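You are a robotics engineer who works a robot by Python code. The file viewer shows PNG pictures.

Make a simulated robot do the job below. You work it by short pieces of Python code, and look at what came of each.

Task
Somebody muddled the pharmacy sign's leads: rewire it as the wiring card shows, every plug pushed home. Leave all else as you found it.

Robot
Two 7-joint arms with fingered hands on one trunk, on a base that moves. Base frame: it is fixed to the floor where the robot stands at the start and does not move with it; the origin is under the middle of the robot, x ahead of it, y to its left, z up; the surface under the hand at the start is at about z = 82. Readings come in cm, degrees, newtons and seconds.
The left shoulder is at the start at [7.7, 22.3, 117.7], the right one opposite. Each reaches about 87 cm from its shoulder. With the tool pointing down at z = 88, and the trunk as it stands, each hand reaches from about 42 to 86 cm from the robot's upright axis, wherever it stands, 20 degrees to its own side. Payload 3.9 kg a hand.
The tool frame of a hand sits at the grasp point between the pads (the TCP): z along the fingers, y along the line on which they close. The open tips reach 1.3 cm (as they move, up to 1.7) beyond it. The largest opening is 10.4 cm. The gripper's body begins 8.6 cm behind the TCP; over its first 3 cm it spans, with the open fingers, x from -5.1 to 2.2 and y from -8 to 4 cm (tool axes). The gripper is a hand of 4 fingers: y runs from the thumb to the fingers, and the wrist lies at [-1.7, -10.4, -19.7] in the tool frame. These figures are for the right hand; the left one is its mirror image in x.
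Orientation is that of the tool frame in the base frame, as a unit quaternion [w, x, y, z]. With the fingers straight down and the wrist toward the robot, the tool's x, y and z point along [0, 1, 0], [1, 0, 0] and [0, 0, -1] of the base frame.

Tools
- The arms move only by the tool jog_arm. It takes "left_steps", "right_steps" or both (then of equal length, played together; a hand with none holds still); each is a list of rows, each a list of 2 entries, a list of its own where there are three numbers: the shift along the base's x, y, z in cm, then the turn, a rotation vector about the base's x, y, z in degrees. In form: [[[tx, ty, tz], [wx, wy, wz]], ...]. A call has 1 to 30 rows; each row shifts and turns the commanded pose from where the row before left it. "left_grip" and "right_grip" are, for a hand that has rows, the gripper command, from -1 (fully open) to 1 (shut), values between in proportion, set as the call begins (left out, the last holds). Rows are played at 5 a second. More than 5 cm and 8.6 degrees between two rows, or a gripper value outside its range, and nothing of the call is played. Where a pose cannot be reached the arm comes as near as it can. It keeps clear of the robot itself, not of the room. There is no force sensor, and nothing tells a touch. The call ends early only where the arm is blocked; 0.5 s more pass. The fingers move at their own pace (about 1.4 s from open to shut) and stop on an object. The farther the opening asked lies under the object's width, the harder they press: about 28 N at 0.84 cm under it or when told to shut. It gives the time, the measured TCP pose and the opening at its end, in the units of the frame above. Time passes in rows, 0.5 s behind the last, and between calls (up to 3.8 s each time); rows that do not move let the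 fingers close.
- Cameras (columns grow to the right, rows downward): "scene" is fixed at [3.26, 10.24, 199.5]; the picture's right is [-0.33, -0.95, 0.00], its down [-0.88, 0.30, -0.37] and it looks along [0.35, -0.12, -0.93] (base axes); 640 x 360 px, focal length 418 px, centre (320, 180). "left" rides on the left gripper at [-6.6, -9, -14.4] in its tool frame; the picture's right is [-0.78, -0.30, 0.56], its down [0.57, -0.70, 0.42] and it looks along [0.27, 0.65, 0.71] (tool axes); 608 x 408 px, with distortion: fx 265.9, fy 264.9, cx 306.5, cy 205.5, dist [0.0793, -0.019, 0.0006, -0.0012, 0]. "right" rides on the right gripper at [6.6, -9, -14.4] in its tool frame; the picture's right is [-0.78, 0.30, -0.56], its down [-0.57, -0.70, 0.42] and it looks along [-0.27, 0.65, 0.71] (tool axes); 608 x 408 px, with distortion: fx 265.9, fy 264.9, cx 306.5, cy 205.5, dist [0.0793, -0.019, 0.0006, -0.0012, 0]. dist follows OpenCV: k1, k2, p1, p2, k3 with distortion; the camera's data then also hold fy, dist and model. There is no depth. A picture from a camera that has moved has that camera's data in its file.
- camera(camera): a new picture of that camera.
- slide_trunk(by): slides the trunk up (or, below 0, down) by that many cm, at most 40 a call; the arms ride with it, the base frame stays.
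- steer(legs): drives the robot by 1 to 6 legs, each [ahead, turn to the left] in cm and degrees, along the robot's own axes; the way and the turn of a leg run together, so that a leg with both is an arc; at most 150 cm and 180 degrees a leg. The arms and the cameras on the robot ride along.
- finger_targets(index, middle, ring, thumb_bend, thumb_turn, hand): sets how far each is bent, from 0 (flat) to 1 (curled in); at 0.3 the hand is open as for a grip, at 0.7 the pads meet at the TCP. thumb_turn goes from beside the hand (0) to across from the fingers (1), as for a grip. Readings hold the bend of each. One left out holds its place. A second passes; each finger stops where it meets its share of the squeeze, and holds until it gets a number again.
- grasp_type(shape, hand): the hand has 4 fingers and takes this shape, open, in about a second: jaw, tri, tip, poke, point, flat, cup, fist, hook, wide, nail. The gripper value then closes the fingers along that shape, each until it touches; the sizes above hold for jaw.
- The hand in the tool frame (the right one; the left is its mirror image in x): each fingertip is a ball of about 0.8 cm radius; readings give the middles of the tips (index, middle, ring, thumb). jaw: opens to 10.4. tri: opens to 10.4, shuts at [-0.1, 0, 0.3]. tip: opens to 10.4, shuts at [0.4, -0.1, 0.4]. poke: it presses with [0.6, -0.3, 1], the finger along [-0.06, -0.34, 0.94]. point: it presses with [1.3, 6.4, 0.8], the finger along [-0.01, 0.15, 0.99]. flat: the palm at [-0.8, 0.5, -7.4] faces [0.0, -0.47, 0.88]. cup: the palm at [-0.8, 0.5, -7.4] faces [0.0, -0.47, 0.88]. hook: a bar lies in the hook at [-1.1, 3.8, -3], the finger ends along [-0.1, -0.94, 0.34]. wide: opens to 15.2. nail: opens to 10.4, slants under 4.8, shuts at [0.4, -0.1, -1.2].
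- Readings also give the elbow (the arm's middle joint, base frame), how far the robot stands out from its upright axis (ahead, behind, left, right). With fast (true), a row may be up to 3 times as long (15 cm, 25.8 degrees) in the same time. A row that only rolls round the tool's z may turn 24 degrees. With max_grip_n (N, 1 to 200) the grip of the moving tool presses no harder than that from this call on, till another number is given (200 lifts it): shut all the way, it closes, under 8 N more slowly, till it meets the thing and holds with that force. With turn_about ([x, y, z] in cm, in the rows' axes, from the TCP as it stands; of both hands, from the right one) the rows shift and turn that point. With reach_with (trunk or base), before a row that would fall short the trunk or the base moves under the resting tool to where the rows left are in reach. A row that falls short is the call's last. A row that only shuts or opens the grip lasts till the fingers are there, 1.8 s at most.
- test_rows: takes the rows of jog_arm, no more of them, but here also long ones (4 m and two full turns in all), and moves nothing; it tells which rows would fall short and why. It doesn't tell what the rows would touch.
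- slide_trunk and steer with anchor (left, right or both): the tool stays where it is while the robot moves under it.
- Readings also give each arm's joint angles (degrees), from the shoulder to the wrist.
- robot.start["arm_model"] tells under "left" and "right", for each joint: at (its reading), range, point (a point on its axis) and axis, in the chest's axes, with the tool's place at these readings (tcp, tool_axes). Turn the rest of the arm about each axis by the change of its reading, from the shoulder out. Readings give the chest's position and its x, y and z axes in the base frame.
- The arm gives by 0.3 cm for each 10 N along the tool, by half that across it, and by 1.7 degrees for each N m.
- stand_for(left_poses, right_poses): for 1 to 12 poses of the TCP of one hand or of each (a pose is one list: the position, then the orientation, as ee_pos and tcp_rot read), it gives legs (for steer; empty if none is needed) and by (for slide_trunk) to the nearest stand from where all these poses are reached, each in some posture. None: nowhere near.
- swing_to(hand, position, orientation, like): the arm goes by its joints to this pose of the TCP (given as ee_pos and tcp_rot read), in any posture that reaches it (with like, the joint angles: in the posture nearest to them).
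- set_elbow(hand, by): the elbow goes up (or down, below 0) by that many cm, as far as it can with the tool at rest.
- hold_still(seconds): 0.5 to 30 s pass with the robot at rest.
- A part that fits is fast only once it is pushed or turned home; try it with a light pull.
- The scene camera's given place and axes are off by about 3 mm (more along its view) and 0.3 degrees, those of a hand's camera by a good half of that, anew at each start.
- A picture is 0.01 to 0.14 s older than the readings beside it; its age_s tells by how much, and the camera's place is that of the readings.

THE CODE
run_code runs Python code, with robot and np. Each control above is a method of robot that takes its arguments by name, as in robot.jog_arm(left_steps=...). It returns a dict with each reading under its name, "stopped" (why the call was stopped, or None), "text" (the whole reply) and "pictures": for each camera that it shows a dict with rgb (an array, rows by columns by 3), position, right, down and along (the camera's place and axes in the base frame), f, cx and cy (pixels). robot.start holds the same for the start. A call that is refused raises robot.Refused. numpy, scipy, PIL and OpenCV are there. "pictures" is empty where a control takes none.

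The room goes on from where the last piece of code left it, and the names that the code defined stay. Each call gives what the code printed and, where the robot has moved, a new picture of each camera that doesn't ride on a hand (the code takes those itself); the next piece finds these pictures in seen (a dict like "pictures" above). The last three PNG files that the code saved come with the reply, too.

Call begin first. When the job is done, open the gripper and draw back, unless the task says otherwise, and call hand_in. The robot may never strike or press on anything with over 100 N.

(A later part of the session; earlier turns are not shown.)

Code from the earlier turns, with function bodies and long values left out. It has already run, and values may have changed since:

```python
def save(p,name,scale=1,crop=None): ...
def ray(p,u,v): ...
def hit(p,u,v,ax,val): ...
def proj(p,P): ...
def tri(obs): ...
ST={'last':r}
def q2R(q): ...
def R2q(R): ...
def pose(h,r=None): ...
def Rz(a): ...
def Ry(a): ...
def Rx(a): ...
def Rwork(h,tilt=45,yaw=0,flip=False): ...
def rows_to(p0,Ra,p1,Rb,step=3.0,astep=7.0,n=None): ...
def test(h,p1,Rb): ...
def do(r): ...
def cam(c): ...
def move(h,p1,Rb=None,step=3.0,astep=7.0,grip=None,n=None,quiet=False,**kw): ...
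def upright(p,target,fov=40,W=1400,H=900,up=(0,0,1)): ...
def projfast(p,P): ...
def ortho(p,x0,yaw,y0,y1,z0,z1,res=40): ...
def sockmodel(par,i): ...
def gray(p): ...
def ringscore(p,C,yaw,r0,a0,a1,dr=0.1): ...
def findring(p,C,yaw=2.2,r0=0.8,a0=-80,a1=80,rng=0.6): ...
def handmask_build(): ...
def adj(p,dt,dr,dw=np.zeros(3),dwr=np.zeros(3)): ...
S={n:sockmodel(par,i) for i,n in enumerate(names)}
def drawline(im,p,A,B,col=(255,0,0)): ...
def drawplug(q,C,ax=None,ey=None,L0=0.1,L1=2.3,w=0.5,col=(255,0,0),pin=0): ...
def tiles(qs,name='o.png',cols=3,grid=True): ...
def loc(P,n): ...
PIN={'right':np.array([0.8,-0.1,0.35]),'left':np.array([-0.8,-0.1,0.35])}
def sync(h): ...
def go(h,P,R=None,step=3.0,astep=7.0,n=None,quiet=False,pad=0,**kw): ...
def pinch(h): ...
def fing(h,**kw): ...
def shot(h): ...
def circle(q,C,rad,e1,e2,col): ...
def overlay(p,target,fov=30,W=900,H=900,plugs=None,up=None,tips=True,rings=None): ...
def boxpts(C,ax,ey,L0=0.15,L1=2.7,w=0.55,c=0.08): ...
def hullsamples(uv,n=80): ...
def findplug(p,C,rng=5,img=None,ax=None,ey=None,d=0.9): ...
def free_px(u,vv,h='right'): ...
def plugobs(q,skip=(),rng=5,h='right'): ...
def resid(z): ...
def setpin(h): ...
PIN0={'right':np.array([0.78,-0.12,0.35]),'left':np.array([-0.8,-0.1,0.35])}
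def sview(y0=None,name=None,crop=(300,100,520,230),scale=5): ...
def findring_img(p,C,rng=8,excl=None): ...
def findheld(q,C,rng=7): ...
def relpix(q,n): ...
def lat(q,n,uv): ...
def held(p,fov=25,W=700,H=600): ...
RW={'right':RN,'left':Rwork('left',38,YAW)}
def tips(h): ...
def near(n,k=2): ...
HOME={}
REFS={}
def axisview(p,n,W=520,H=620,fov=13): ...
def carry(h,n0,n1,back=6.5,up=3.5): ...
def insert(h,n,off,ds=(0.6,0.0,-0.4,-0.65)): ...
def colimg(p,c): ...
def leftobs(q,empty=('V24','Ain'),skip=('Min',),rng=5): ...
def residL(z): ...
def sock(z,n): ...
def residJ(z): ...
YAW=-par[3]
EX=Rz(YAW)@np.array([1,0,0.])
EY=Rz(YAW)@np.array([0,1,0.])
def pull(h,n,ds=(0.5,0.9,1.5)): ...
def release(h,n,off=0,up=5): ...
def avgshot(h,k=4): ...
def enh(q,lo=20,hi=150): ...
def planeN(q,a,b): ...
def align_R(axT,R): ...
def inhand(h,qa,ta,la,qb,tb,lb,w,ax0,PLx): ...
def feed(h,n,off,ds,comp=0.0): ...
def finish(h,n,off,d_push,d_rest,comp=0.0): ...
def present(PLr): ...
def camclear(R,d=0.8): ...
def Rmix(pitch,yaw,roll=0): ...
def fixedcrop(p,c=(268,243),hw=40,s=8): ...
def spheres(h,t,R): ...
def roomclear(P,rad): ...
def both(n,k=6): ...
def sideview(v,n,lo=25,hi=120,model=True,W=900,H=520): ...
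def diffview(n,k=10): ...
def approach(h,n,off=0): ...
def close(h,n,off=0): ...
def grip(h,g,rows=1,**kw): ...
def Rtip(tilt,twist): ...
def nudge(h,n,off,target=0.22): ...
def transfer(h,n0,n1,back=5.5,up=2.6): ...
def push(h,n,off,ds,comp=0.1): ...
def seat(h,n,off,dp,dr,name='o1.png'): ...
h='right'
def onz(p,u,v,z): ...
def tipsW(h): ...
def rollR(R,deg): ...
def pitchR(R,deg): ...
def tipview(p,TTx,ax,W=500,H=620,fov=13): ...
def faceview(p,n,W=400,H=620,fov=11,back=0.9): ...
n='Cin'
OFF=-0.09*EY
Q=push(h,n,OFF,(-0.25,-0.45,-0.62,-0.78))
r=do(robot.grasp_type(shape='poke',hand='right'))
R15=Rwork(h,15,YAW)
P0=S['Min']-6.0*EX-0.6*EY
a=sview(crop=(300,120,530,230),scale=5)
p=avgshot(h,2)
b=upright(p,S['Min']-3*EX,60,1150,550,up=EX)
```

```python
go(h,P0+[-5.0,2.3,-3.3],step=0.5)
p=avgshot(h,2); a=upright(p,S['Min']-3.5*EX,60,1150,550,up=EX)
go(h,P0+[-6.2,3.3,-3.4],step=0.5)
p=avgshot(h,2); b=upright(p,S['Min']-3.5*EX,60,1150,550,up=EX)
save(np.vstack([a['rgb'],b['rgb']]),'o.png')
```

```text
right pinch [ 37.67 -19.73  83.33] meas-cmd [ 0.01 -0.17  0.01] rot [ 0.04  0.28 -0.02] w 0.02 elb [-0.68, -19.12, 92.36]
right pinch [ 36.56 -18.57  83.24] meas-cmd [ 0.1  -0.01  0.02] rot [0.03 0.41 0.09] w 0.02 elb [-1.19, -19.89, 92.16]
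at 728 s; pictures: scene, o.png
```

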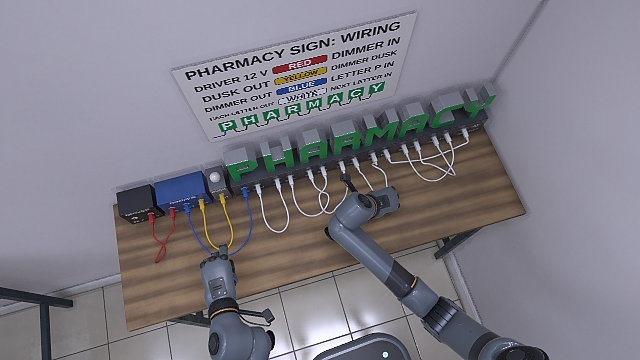

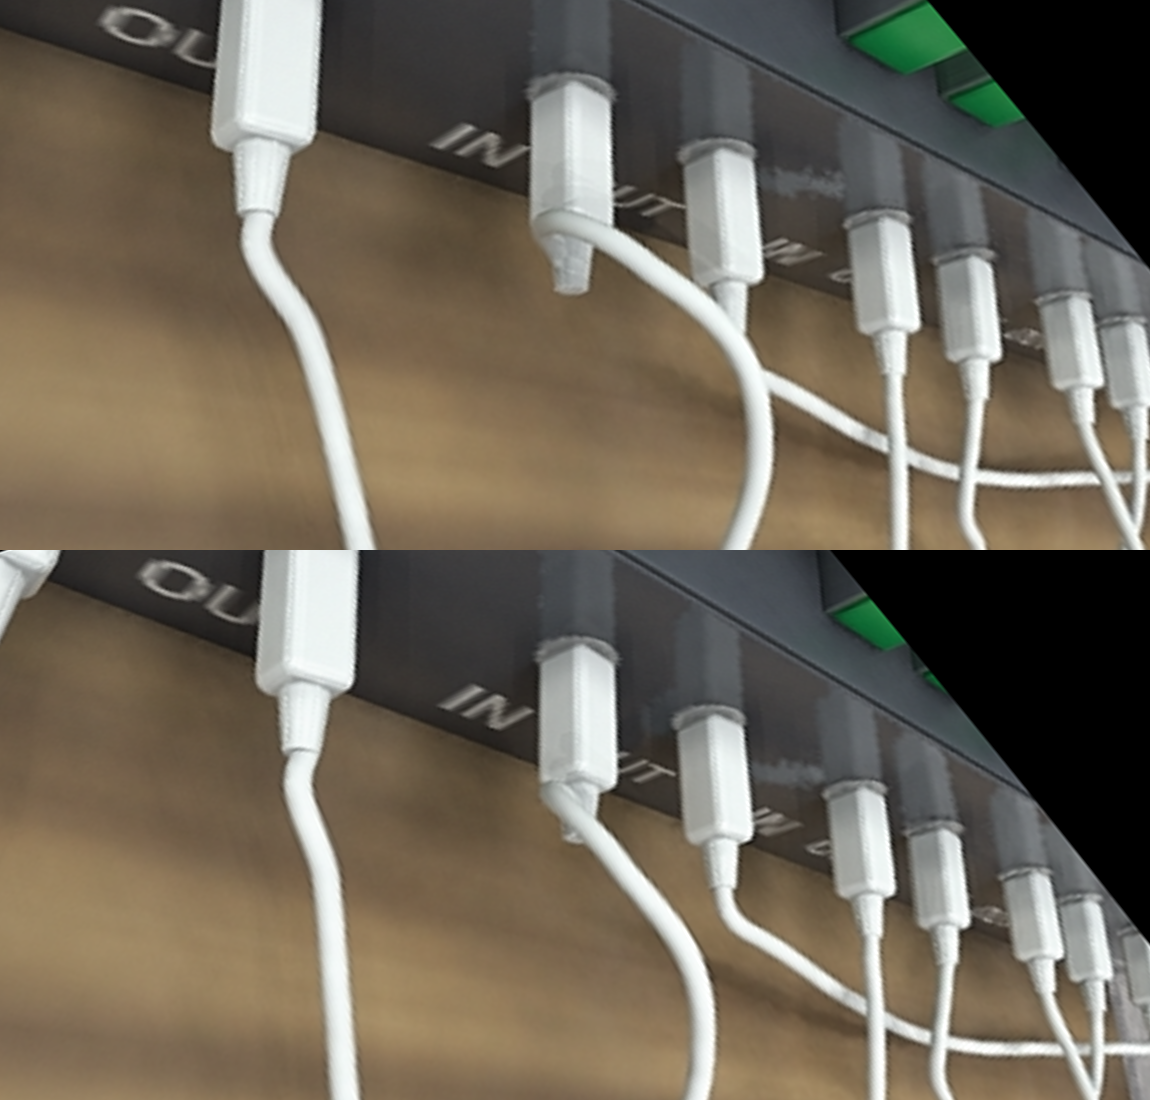

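```python
go(h,P0+[-7.3,3.3,-3.4],step=0.3)
p=avgshot(h,2); a=upright(p,S['Min']-3.5*EX,60,1150,550,up=EX)
go(h,P0+[-3.5,1.8,-3.2],step=0.8,quiet=True)
go(h,P0+[-2.5,0.8,4],step=1.2,quiet=True)
go(h,[33,-26,95],Rwork(h,25,YAW),step=2.5,quiet=True)
do(robot.grasp_type(shape='jaw',hand='right'))
fing(h,middle=1,ring=1); fing(h,middle=1,ring=1)
for _ in range(3): fing(h,index=0.62,thumb_bend=0.63,thumb_turn=0.935,middle=1,ring=1)
PIN[h]=PIN0[h].copy()
go(h,[33,-26,92],RW[h],step=2.5,quiet=True)
p=avgshot(h,2); b=upright(p,S['Min']-4*EX,70,1150,550)
save(np.vstack([a['rgb'],b['rgb']]),'o.png')
save(sview(crop=(330,90,560,230),scale=5),'o2.png')
```

```text
right pinch [ 35.67 -18.47  83.19] meas-cmd [ 0.31  0.09 -0.03] rot [0.01 0.41 0.2 ] w 0.02 elb [-1.61, -20.34, 91.48]
right idx [1.26 5.93 0.27] thb [ 0.02 -5.98  0.11] gap 10.38 bend [0.3, 0.73, 0.72, 0.35, 0.98] w 10.46
right idx [1.26 5.93 0.27] thb [ 0.02 -5.98  0.11] gap 10.38 bend [0.3, 0.92, 0.9, 0.34, 0.98] w 10.47
right idx [1.05 3.55 0.79] thb [ 0.76 -1.96  0.3 ] gap 3.94 bend [0.45, 1.0, 0.97, 0.63, 0.95] w 3.92
right idx [1.05 3.55 0.79] thb [ 0.84 -1.91  0.27] gap 3.89 bend [0.44, 1.0, 1.0, 0.63, 0.95] w 3.95
right idx [1.05 3.55 0.79] thb [ 0.84 -1.91  0.27] gap 3.89 bend [0.45, 1.0, 1.0, 0.63, 0.95] w 3.91
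at 742 s; pictures: scene, o.png, o2.png
```

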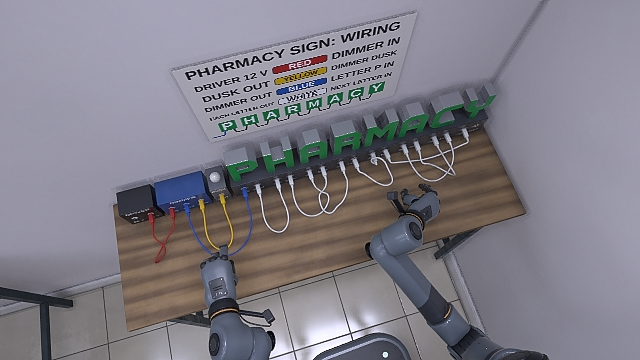

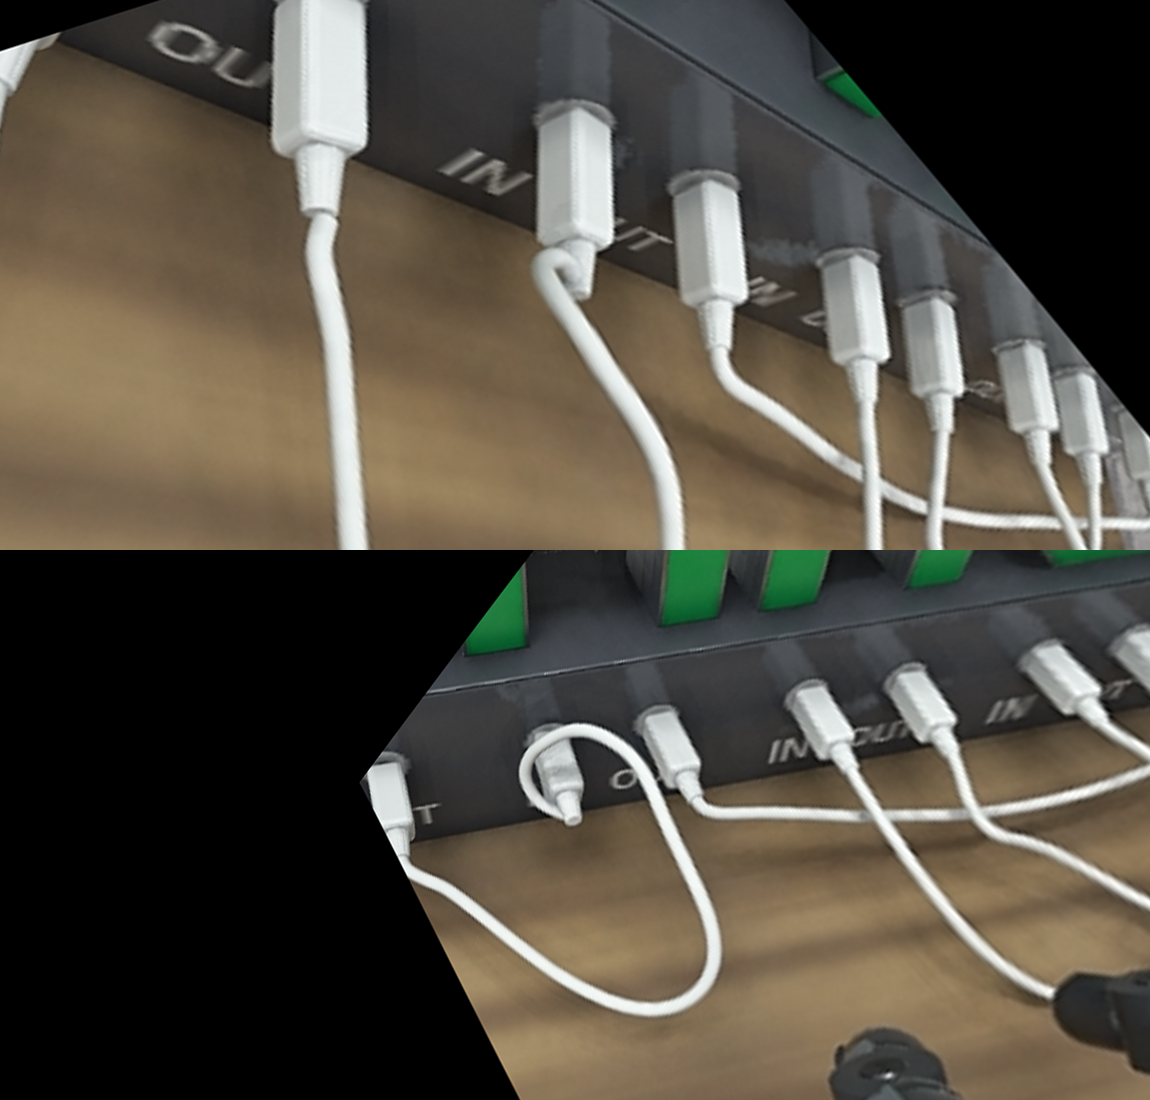

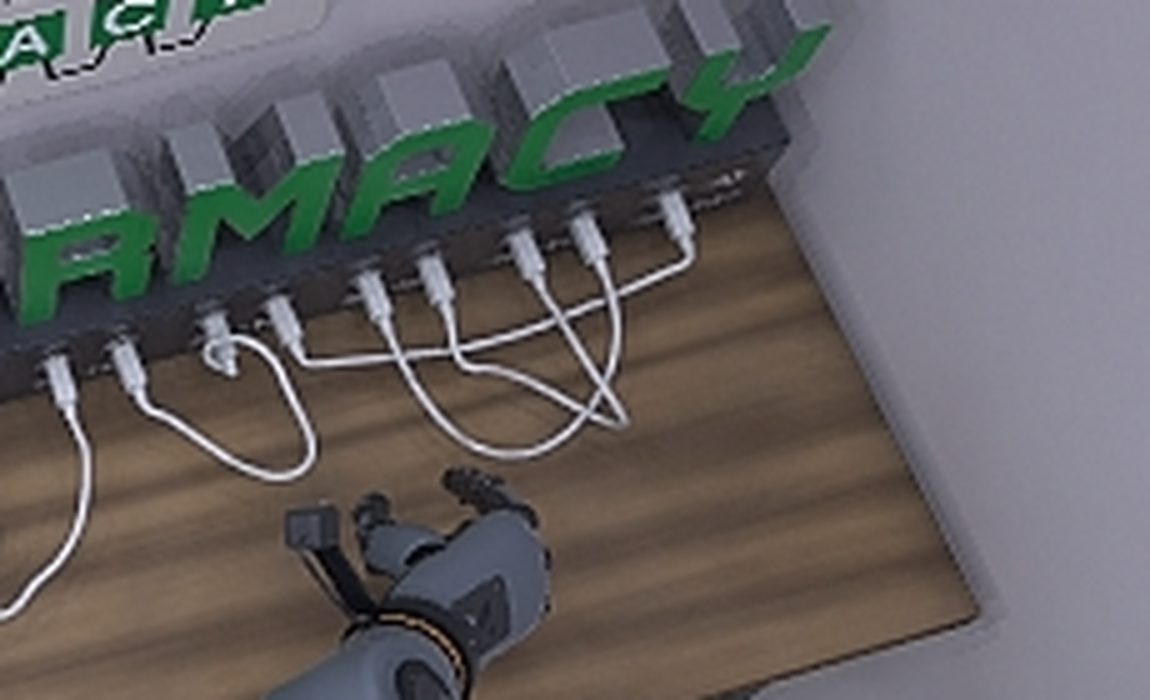

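```python
go(h,[33,-26,95],RW[h],step=2.5,quiet=True)
do(robot.grasp_type(shape='jaw',hand='right'))
fing(h,index=0.62,thumb_bend=0.63,thumb_turn=0.935)
fing(h,index=0.62,thumb_bend=0.63,thumb_turn=0.935)
for _ in range(3): fing(h,middle=1,ring=1)
fing(h,index=0.62,thumb_bend=0.63,thumb_turn=0.935,middle=1,ring=1)
print(ST['last'][h+'_fingertips'])
```

```text
right idx [0.84 1.9  0.32] thb [ 0.93 -1.97  0.3 ] gap 2.27 bend [0.62, 0.3, 0.3, 0.48, 0.95] w 2.21
right idx [0.84 1.9  0.32] thb [ 0.93 -1.97  0.3 ] gap 2.27 bend [0.62, 0.3, 0.3, 0.49, 0.95] w 2.21
right idx [0.84 1.9  0.32] thb [ 0.93 -1.97  0.3 ] gap 2.27 bend [0.62, 0.72, 0.71, 0.63, 0.95] w 2.21
right idx [0.84 1.9  0.32] thb [ 0.93 -1.97  0.3 ] gap 2.27 bend [0.62, 0.91, 0.89, 0.63, 0.95] w 2.21
right idx [0.84 1.9  0.32] thb [ 0.93 -1.97  0.3 ] gap 2.27 bend [0.62, 0.99, 0.96, 0.63, 0.95] w 2.21
right idx [0.84 1.9  0.32] thb [ 0.93 -1.97  0.3 ] gap 2.27 bend [0.62, 1.0, 1.0, 0.63, 0.95] w 2.21
[[0.84, 1.9, 0.32], [-1.09, -0.71, -5.6], [-2.98, -0.99, -6.07], [0.93, -1.97, 0.3]]
at 751 s; pictures: scene
```

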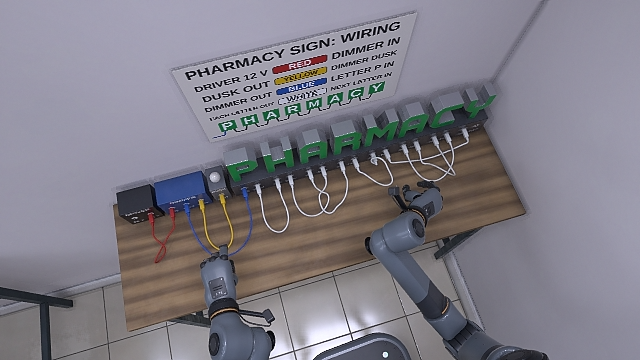

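```python
n='Mout'; off=0.15*EX+np.array([0,0,-0.15])
approach(h,n,off)
```

```text
right pinch [ 41.4  -25.24  92.75] meas-cmd [-0.1  -0.04  0.13] rot [ 0.07  0.29 -0.15] w 2.21 elb [-1.49, -25.14, 91.56]
right idx [0.84 1.9  0.32] thb [ 0.93 -1.97  0.3 ] gap 2.27 bend [0.62, 1.0, 1.0, 0.63, 0.95] w 2.21
right pinch [ 42.98 -25.31  89.56] meas-cmd [-0.17 -0.03  0.09] rot [ 0.07  0.29 -0.15] w 2.19 elb [-0.92, -26.18, 92.13]
right pinch [ 47.07 -25.56  89.52] meas-cmd [-0.07 -0.08  0.05] rot [0.14 0.29 0.  ] w 2.19 elb [2.15, -25.8, 94.2]
right pinch [ 47.11 -25.56  86.45] meas-cmd [-0.03 -0.08 -0.02] rot [ 0.07  0.19 -0.14] w 2.14 elb [1.67, -25.51, 93.36]
(array([0.84, 1.9 , 0.32]), array([ 0.93, -1.97,  0.3 ])) [27.4, 11.5, -22.4, 79.1, -28.6, -89.2, 129.9]
at 756 s; pictures: scene, o.png
```

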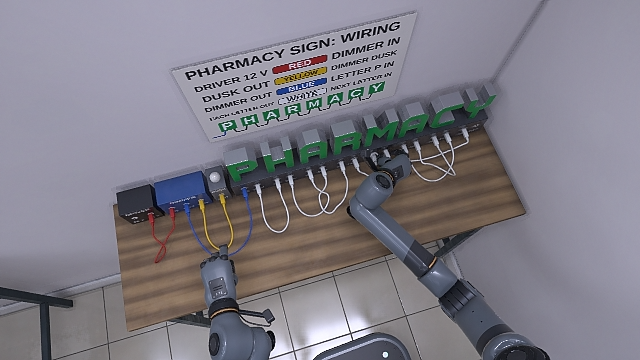

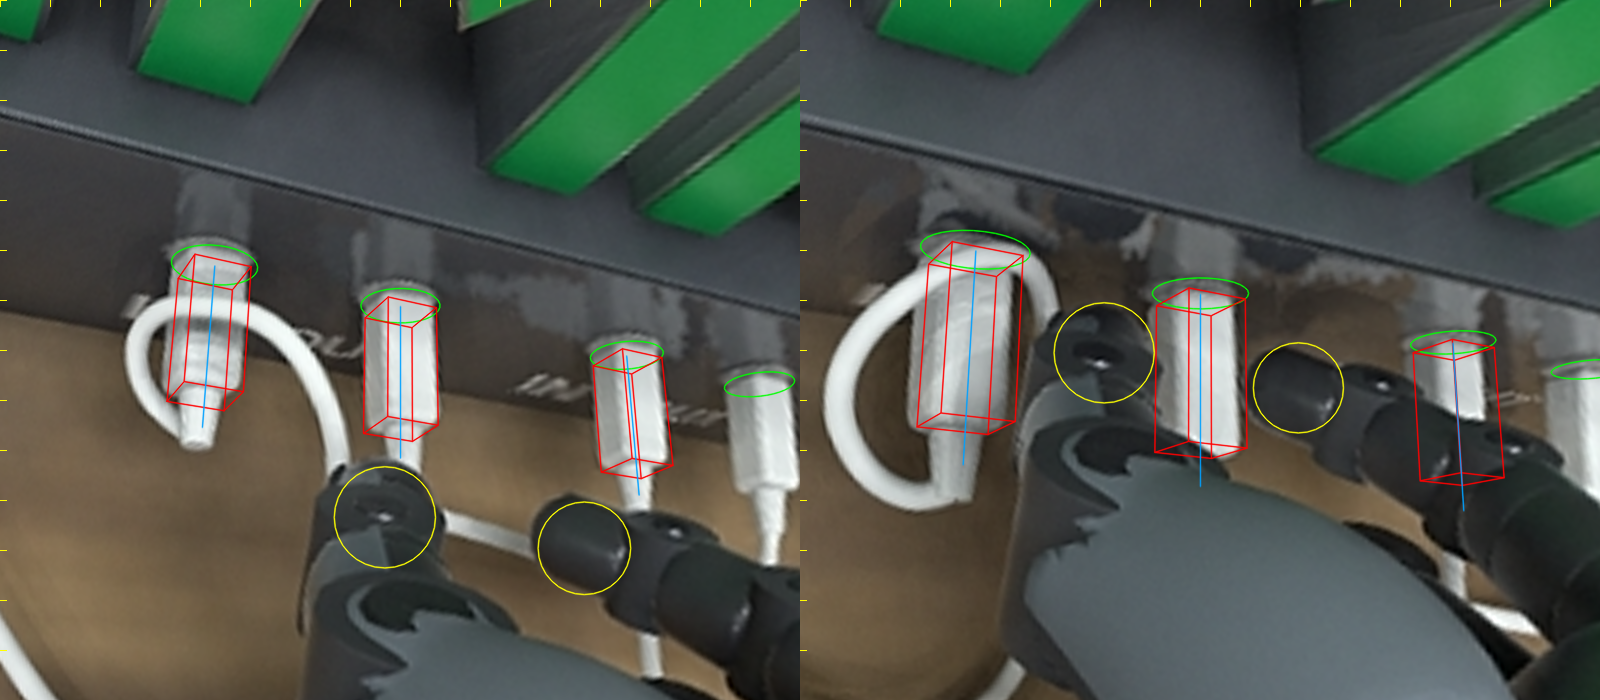

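```python
p=close(h,n,off); a=held(p,24,500,500)
nudge(h,n,off); b=held(shot(h),24,500,500)
tiles([a,b],cols=2)
```

```text
right idx [0.86 1.34 0.41] thb [ 0.87 -1.3   0.28] gap 1.04 bend [0.66, 1.0, 1.0, 0.67, 0.96] w 1.05
right idx [0.68 1.2  0.37] thb [ 0.84 -1.17  0.36] gap 0.78 bend [0.67, 1.0, 1.0, 0.7, 0.97] w 0.82
right pinch [ 47.11 -25.54  86.36] meas-cmd [-0.03 -0.05 -0.11] rot [ 0.07  0.29 -0.15] w 0.81 elb [1.64, -25.14, 93.06]
home -1.3565252929422518 -2.11187108773639e-15 -0.17413339081062418 (array([0.68, 1.2 , 0.37]), array([ 0.84, -1.17,  0.36]))
nudge (array([0.77, 1.33, 0.42]), array([ 0.78, -0.99,  0.4 ])) 0.81
right pinch [ 47.06 -25.57  86.49] meas-cmd [-0.08 -0.08  0.02] rot [-0.11  0.3  -0.33] w 0.81 elb [1.52, -24.94, 93.35]
home -1.317000365248499 4.639357030144988e-16 -0.20035895259303516 (array([0.77, 1.33, 0.42]), array([ 0.78, -0.99,  0.4 ])) 0.81
at 761 s; pictures: scene, o.png
```

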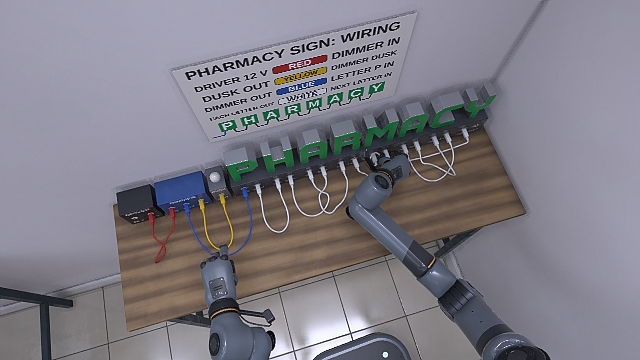

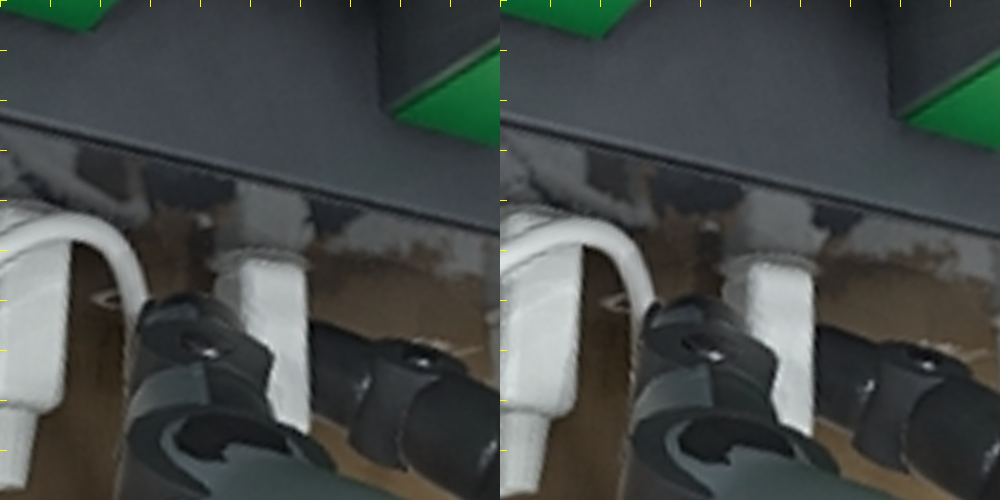

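```python
Q=pull(h,n,(0.5,0.95,1.5)); tiles(Q,cols=3); print(ST['last'][h+'_width'])
```

```text
right pinch [ 46.94 -25.41  86.48] meas-cmd [0.27 0.05 0.06] rot [ 0.18  0.18 -0.11] w 0.82 elb [1.33, -25.5, 93.43]
0.5 (array([0.77, 1.33, 0.42]), array([ 0.9 , -1.06,  0.42]))
right pinch [ 46.   -25.37  86.45] meas-cmd [-0.22  0.07  0.03] rot [0.14 0.29 0.  ] w 0.82 elb [0.78, -25.63, 93.11]
0.95 (array([0.77, 1.33, 0.42]), array([ 0.79, -1.  ,  0.44]))
right pinch [ 45.68 -25.31  86.39] meas-cmd [ 0.01  0.1  -0.03] rot [-0.    0.3   0.07] w 0.82 elb [0.3, -25.47, 92.81]
1.5 (array([0.77, 1.33, 0.42]), array([ 0.79, -1.  ,  0.44]))
0.82
at 764 s; pictures: scene, o.png
```

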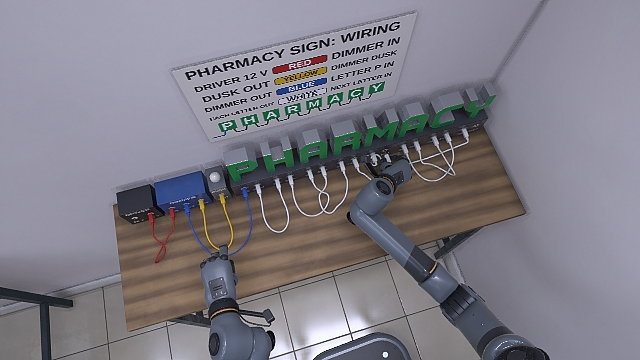

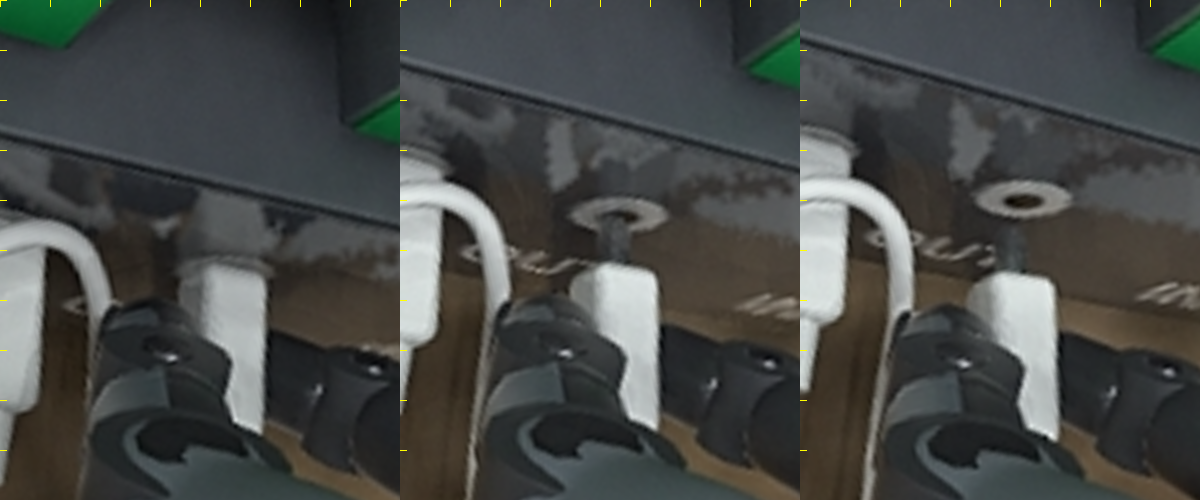

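```python
AN=np.array([43.5,-50.7])
def swingP(AN,phi,r,yaw,z,sg=1):
    T=AN+r*np.array([-np.sin(np.radians(phi)),sg*np.cos(np.radians(phi))])
    a=np.radians(yaw+YAW); return np.array([T[0]+2.4*np.cos(a),T[1]+2.4*np.sin(a),z]),Rz(yaw)@RW[h]
V=[]
for phi,r,yw_,z in [(10,24.3,4,87.8),(25,23.3,12,88),(40,22.8,22,88)]:
    P,R=swingP(AN,phi,r,yw_,z)
    if not go(h,P,R,step=1.2,astep=4): break
    print(tips(h)); V.append(sview(crop=(350,110,550,230),scale=4))
    if phi==25: pa=shot(h)
pb=shot(h)
tiles(V,cols=2); save(np.hstack([pa['rgb'],pb['rgb']]),'o1.png',1.3)
```

```text
right pinch [ 41.56 -26.83  87.81] meas-cmd [-0.12 -0.11  0.01] rot [ 0.1   0.19 -0.01] w 0.82 elb [-3.61, -28.06, 91.29]
(array([0.77, 1.33, 0.42]), array([ 0.79, -1.  ,  0.44]))
right pinch [ 35.92 -29.3   87.89] meas-cmd [-0.1  -0.1  -0.11] rot [ 0.    0.19 -0.03] w 0.82 elb [-10.51, -31.78, 90.26]
(array([0.77, 1.33, 0.42]), array([ 0.79, -1.  ,  0.44]))
right pinch [ 30.87 -32.43  88.  ] meas-cmd [-0.24  0.02  0.  ] rot [0.06 0.26 0.01] w 0.82 elb [-18.04, -35.54, 91.63]
(array([0.77, 1.33, 0.42]), array([ 0.79, -1.  ,  0.44]))
at 769 s; pictures: scene, o.png, o1.png
```

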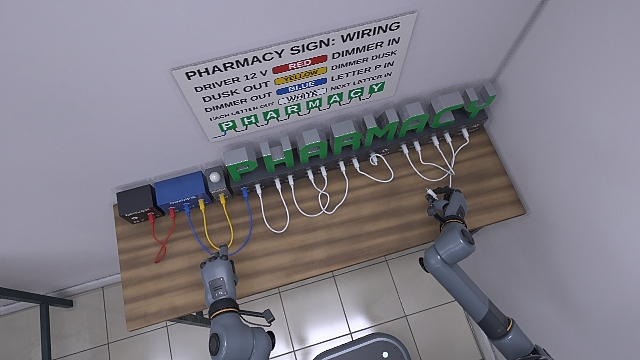

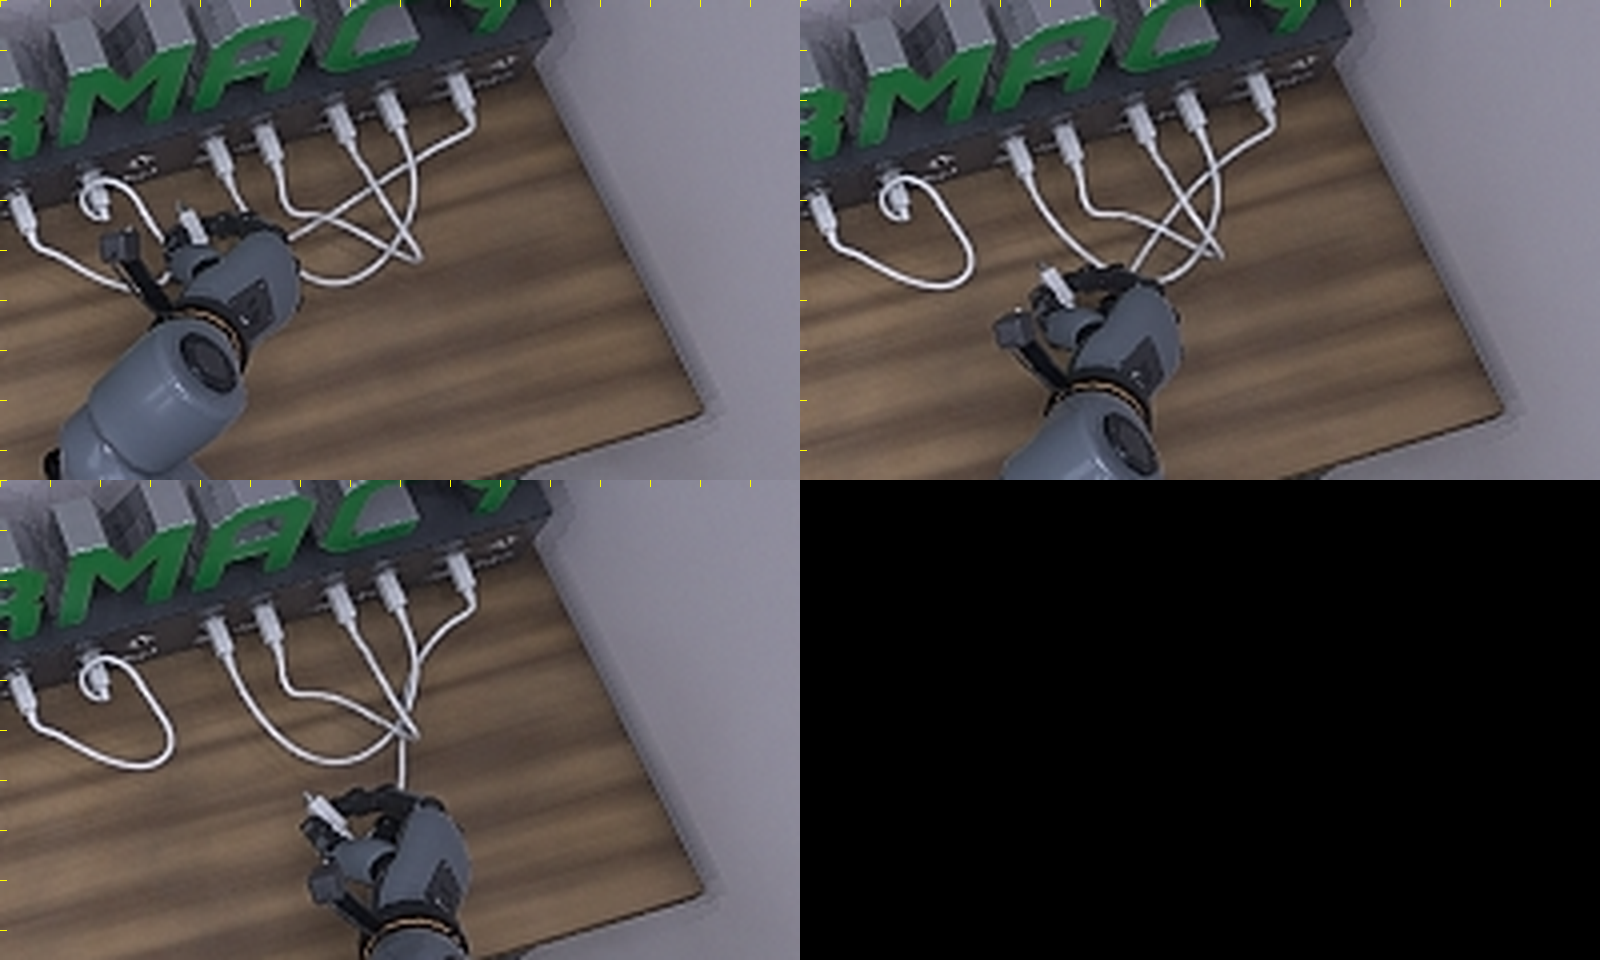

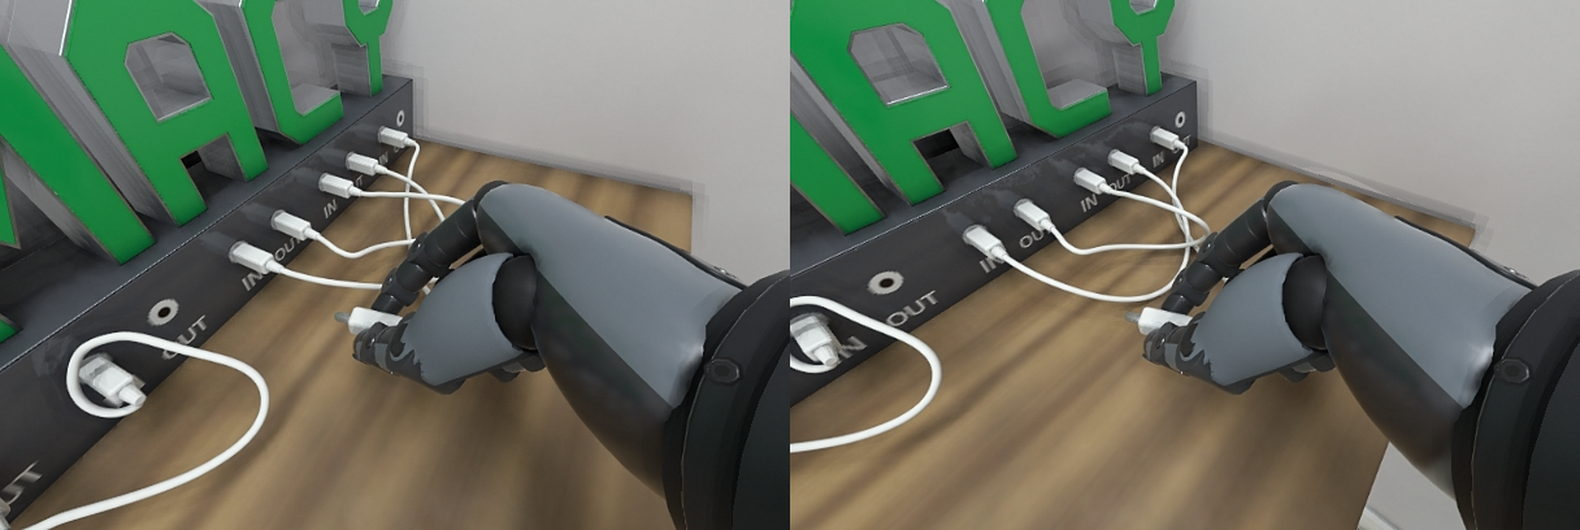

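```python
V=[]
for phi,r,yw_,z in [(55,22.3,25,88),(70,21.5,25,88)]:
    P,R=swingP(AN,phi,r,yw_,z)
    if not go(h,P,R,step=1.2,astep=4): break
    print(tips(h)); V.append(sview(crop=(350,110,550,250),scale=4))
pb=avgshot(h,2)
tiles(V,cols=2); save(pb,'o1.png',2)
```

```text
right pinch [ 27.33 -36.93  88.05] meas-cmd [-0.12  0.07  0.05] rot [ 0.07  0.22 -0.16] w 0.82 elb [-23.21, -37.43, 94.03]
(array([0.77, 1.33, 0.42]), array([ 0.79, -1.  ,  0.44]))
right pinch [ 25.27 -42.52  87.88] meas-cmd [-0.24 -0.08 -0.12] rot [ 0.05  0.33 -0.15] w 0.82 elb [-25.88, -38.4, 95.98]
(array([0.77, 1.33, 0.42]), array([ 0.79, -1.  ,  0.44]))
at 772 s; pictures: scene, o.png, o1.png
```

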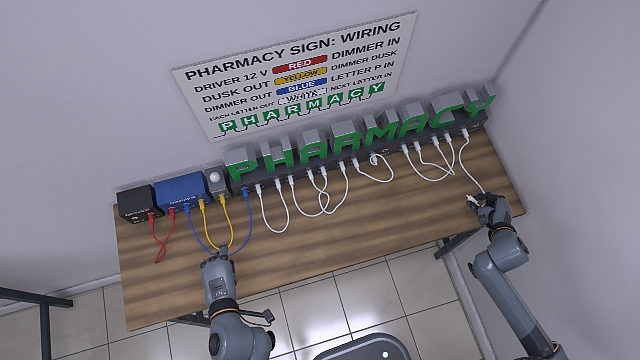

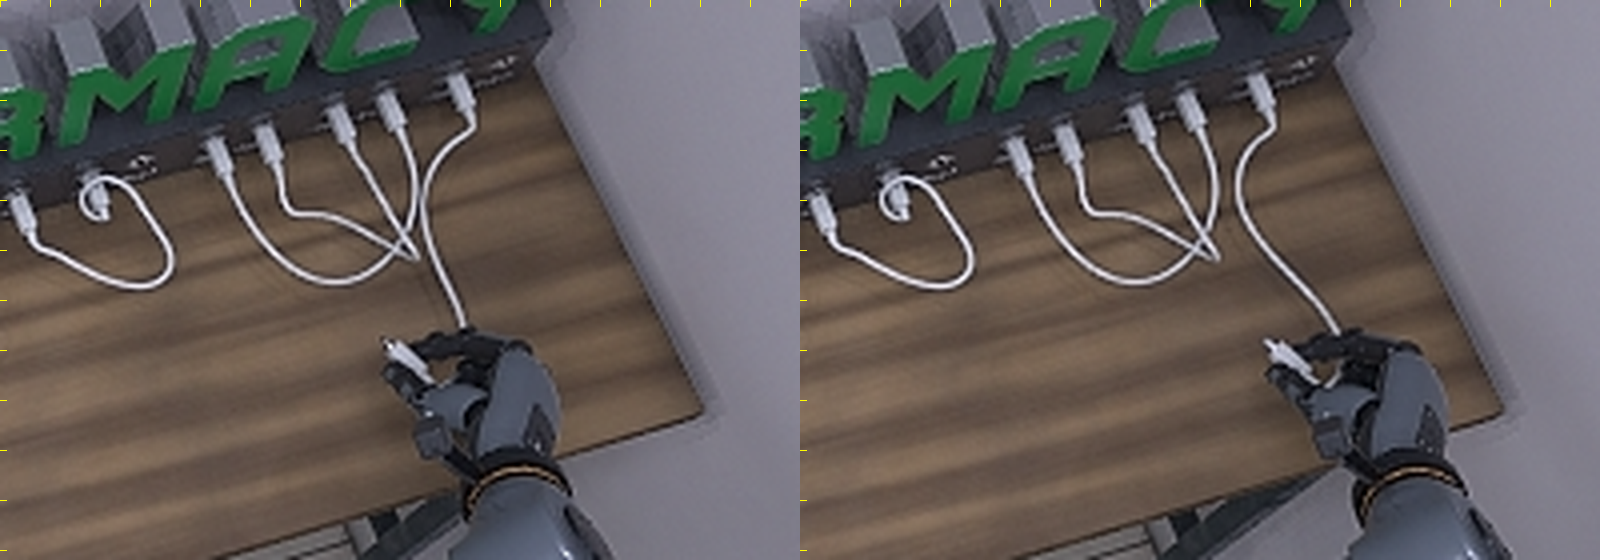

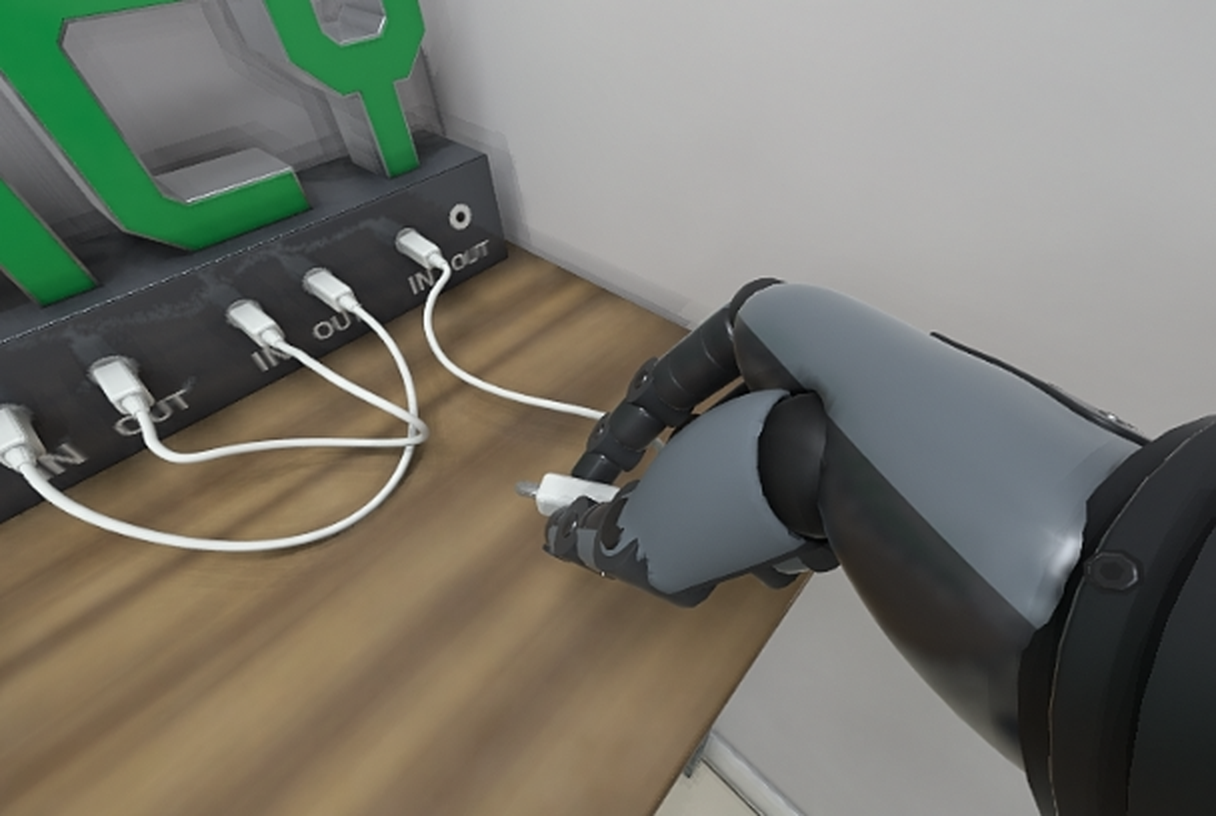

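```python
ref=REFS[h]; a=axisview(ref,'Mout'); n='Yout'
go(h,[33,-45,89.5],Rz(12)@RW[h],step=1.5,astep=4,quiet=True)
go(h,[40,-49,89.5],RW[h],step=1.5,astep=4,quiet=True)
s1=sview(crop=(350,110,550,250),scale=4)
go(h,S[n]+HOME[h]-4.5*EX+[0,0,2.4],step=1.2,quiet=True)
go(h,S[n]+HOME[h]-3*EX+[0,0,0.3],step=1.0,quiet=True)
go(h,S[n]+HOME[h]-1.5*EX,step=0.5); p=avgshot(h,2); b=axisview(p,n)
e,side,_=lat(p,n,relpix(ref,'Mout')[0]); print(e,tips(h),ST['last'][h+'_width'])
tiles([a,b],cols=2); tiles([fixedcrop(x,hw=33) for x in (ref,p)],'o1.png',cols=2)
tiles([s1,sview(crop=(350,110,550,250),scale=4)],'o2.png',cols=2)
```

```text
axisview Mout score 90 px per mm 12.0 side [ 0.04  0.85 -0.53] ring shift [1.35 0.8 ]
right pinch [ 44.01 -54.67  86.29] meas-cmd [-0.19  0.09 -0.13] rot [ 0.18  0.29 -0.11] w 0.82 elb [-3.23, -38.21, 96.02]
axisview Yout score 82 px per mm 12.0 side [ 0.04  0.85 -0.53] ring shift [ 0.6 -1.2]
[ 0.11 -0.  ] (array([0.77, 1.33, 0.42]), array([ 0.79, -1.  ,  0.44])) 0.82
at 780 s; pictures: scene, o.png, o1.png, o2.png
```

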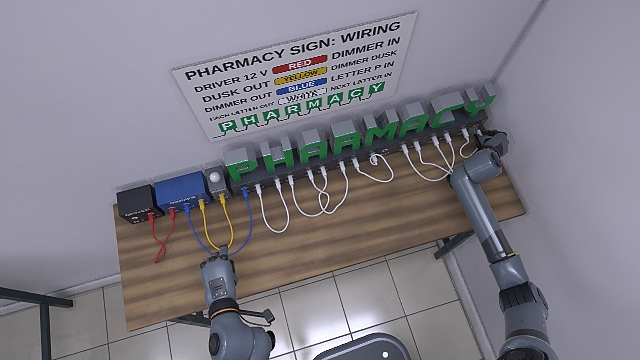

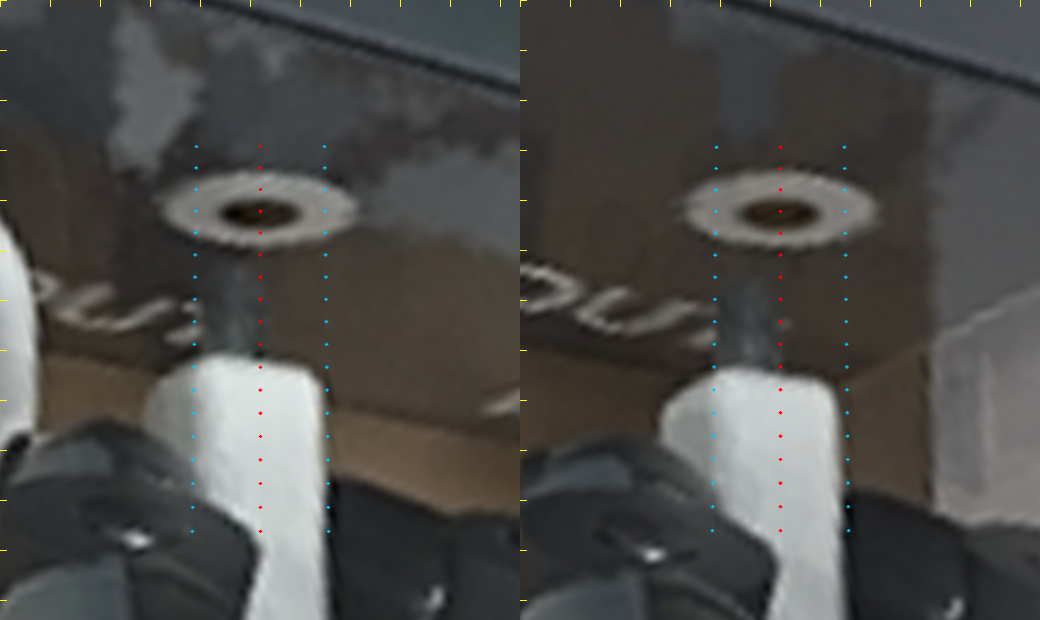

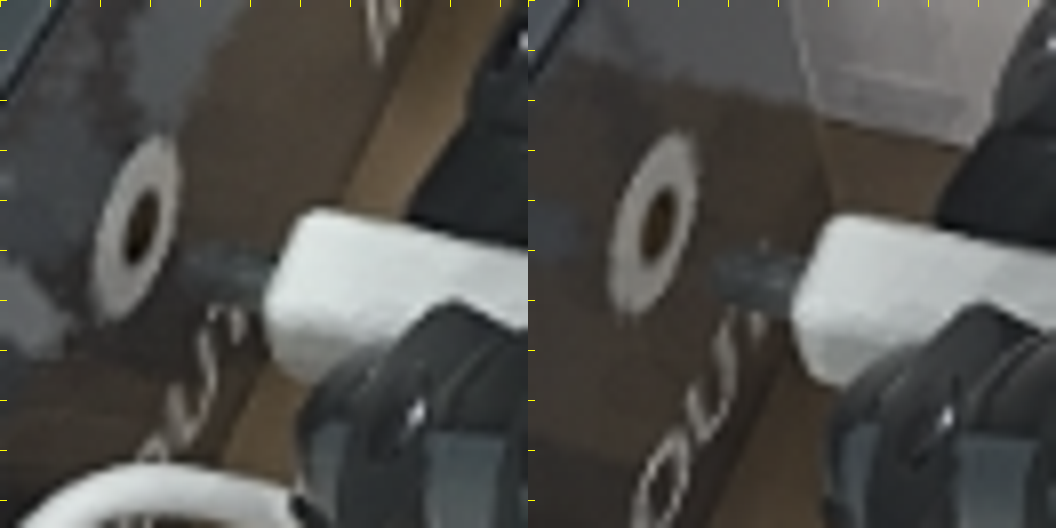

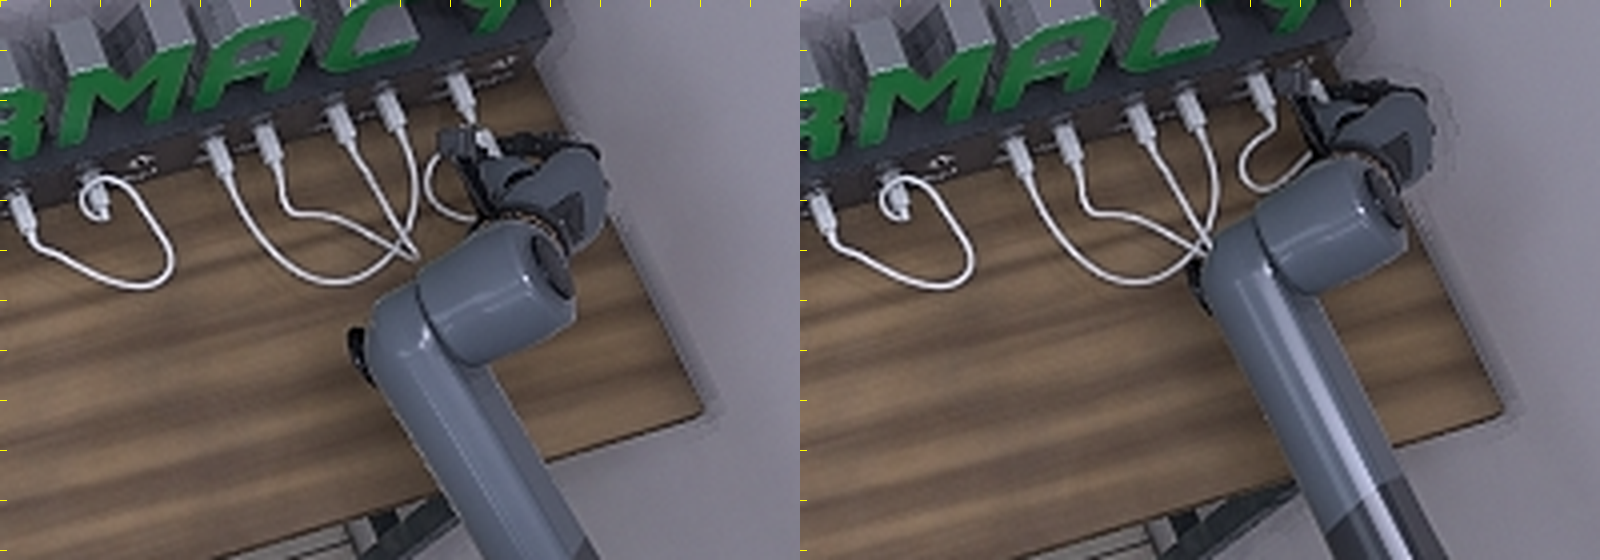

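```python
OFF=-0.2*EY+np.array([0,0,0.12])
go(h,S[n]+HOME[h]-1.3*EX+OFF,step=0.15); a=axisview(avgshot(h,2),n,400,600,11)
Q=push(h,n,OFF,(0.9,0.6,0.3)); tiles([a]+Q,cols=4)
```

```text
right pinch [ 44.19 -54.96  86.39] meas-cmd [-0.2   0.01 -0.15] rot [ 0.18  0.18 -0.11] w 0.82 elb [-3.46, -38.24, 96.13]
axisview Yout score 84 px per mm 10.9 side [ 0.04  0.85 -0.52] ring shift [-0.4 -0.7]
right pinch [ 44.62 -54.96  86.49] meas-cmd [-0.17  0.03 -0.05] rot [ 0.18  0.18 -0.11] w 0.82 elb [-3.02, -38.01, 96.45]
0.9 (array([0.77, 1.33, 0.42]), array([ 0.79, -1.  ,  0.44]))
right pinch [ 44.8  -54.99  86.36] meas-cmd [-0.29  0.02 -0.18] rot [ 0.18  0.18 -0.11] w 0.82 elb [-2.92, -37.63, 96.39]
0.6 (array([0.77, 1.33, 0.42]), array([ 0.68, -0.96,  0.47]))
right pinch [ 44.95 -55.09  86.47] meas-cmd [-0.44 -0.09 -0.07] rot [ 0.18  0.29 -0.11] w 0.81 elb [-2.43, -38.09, 96.42]
0.3 (array([0.77, 1.33, 0.42]), array([ 0.68, -0.96,  0.47]))
at 784 s; pictures: scene, o.png
```

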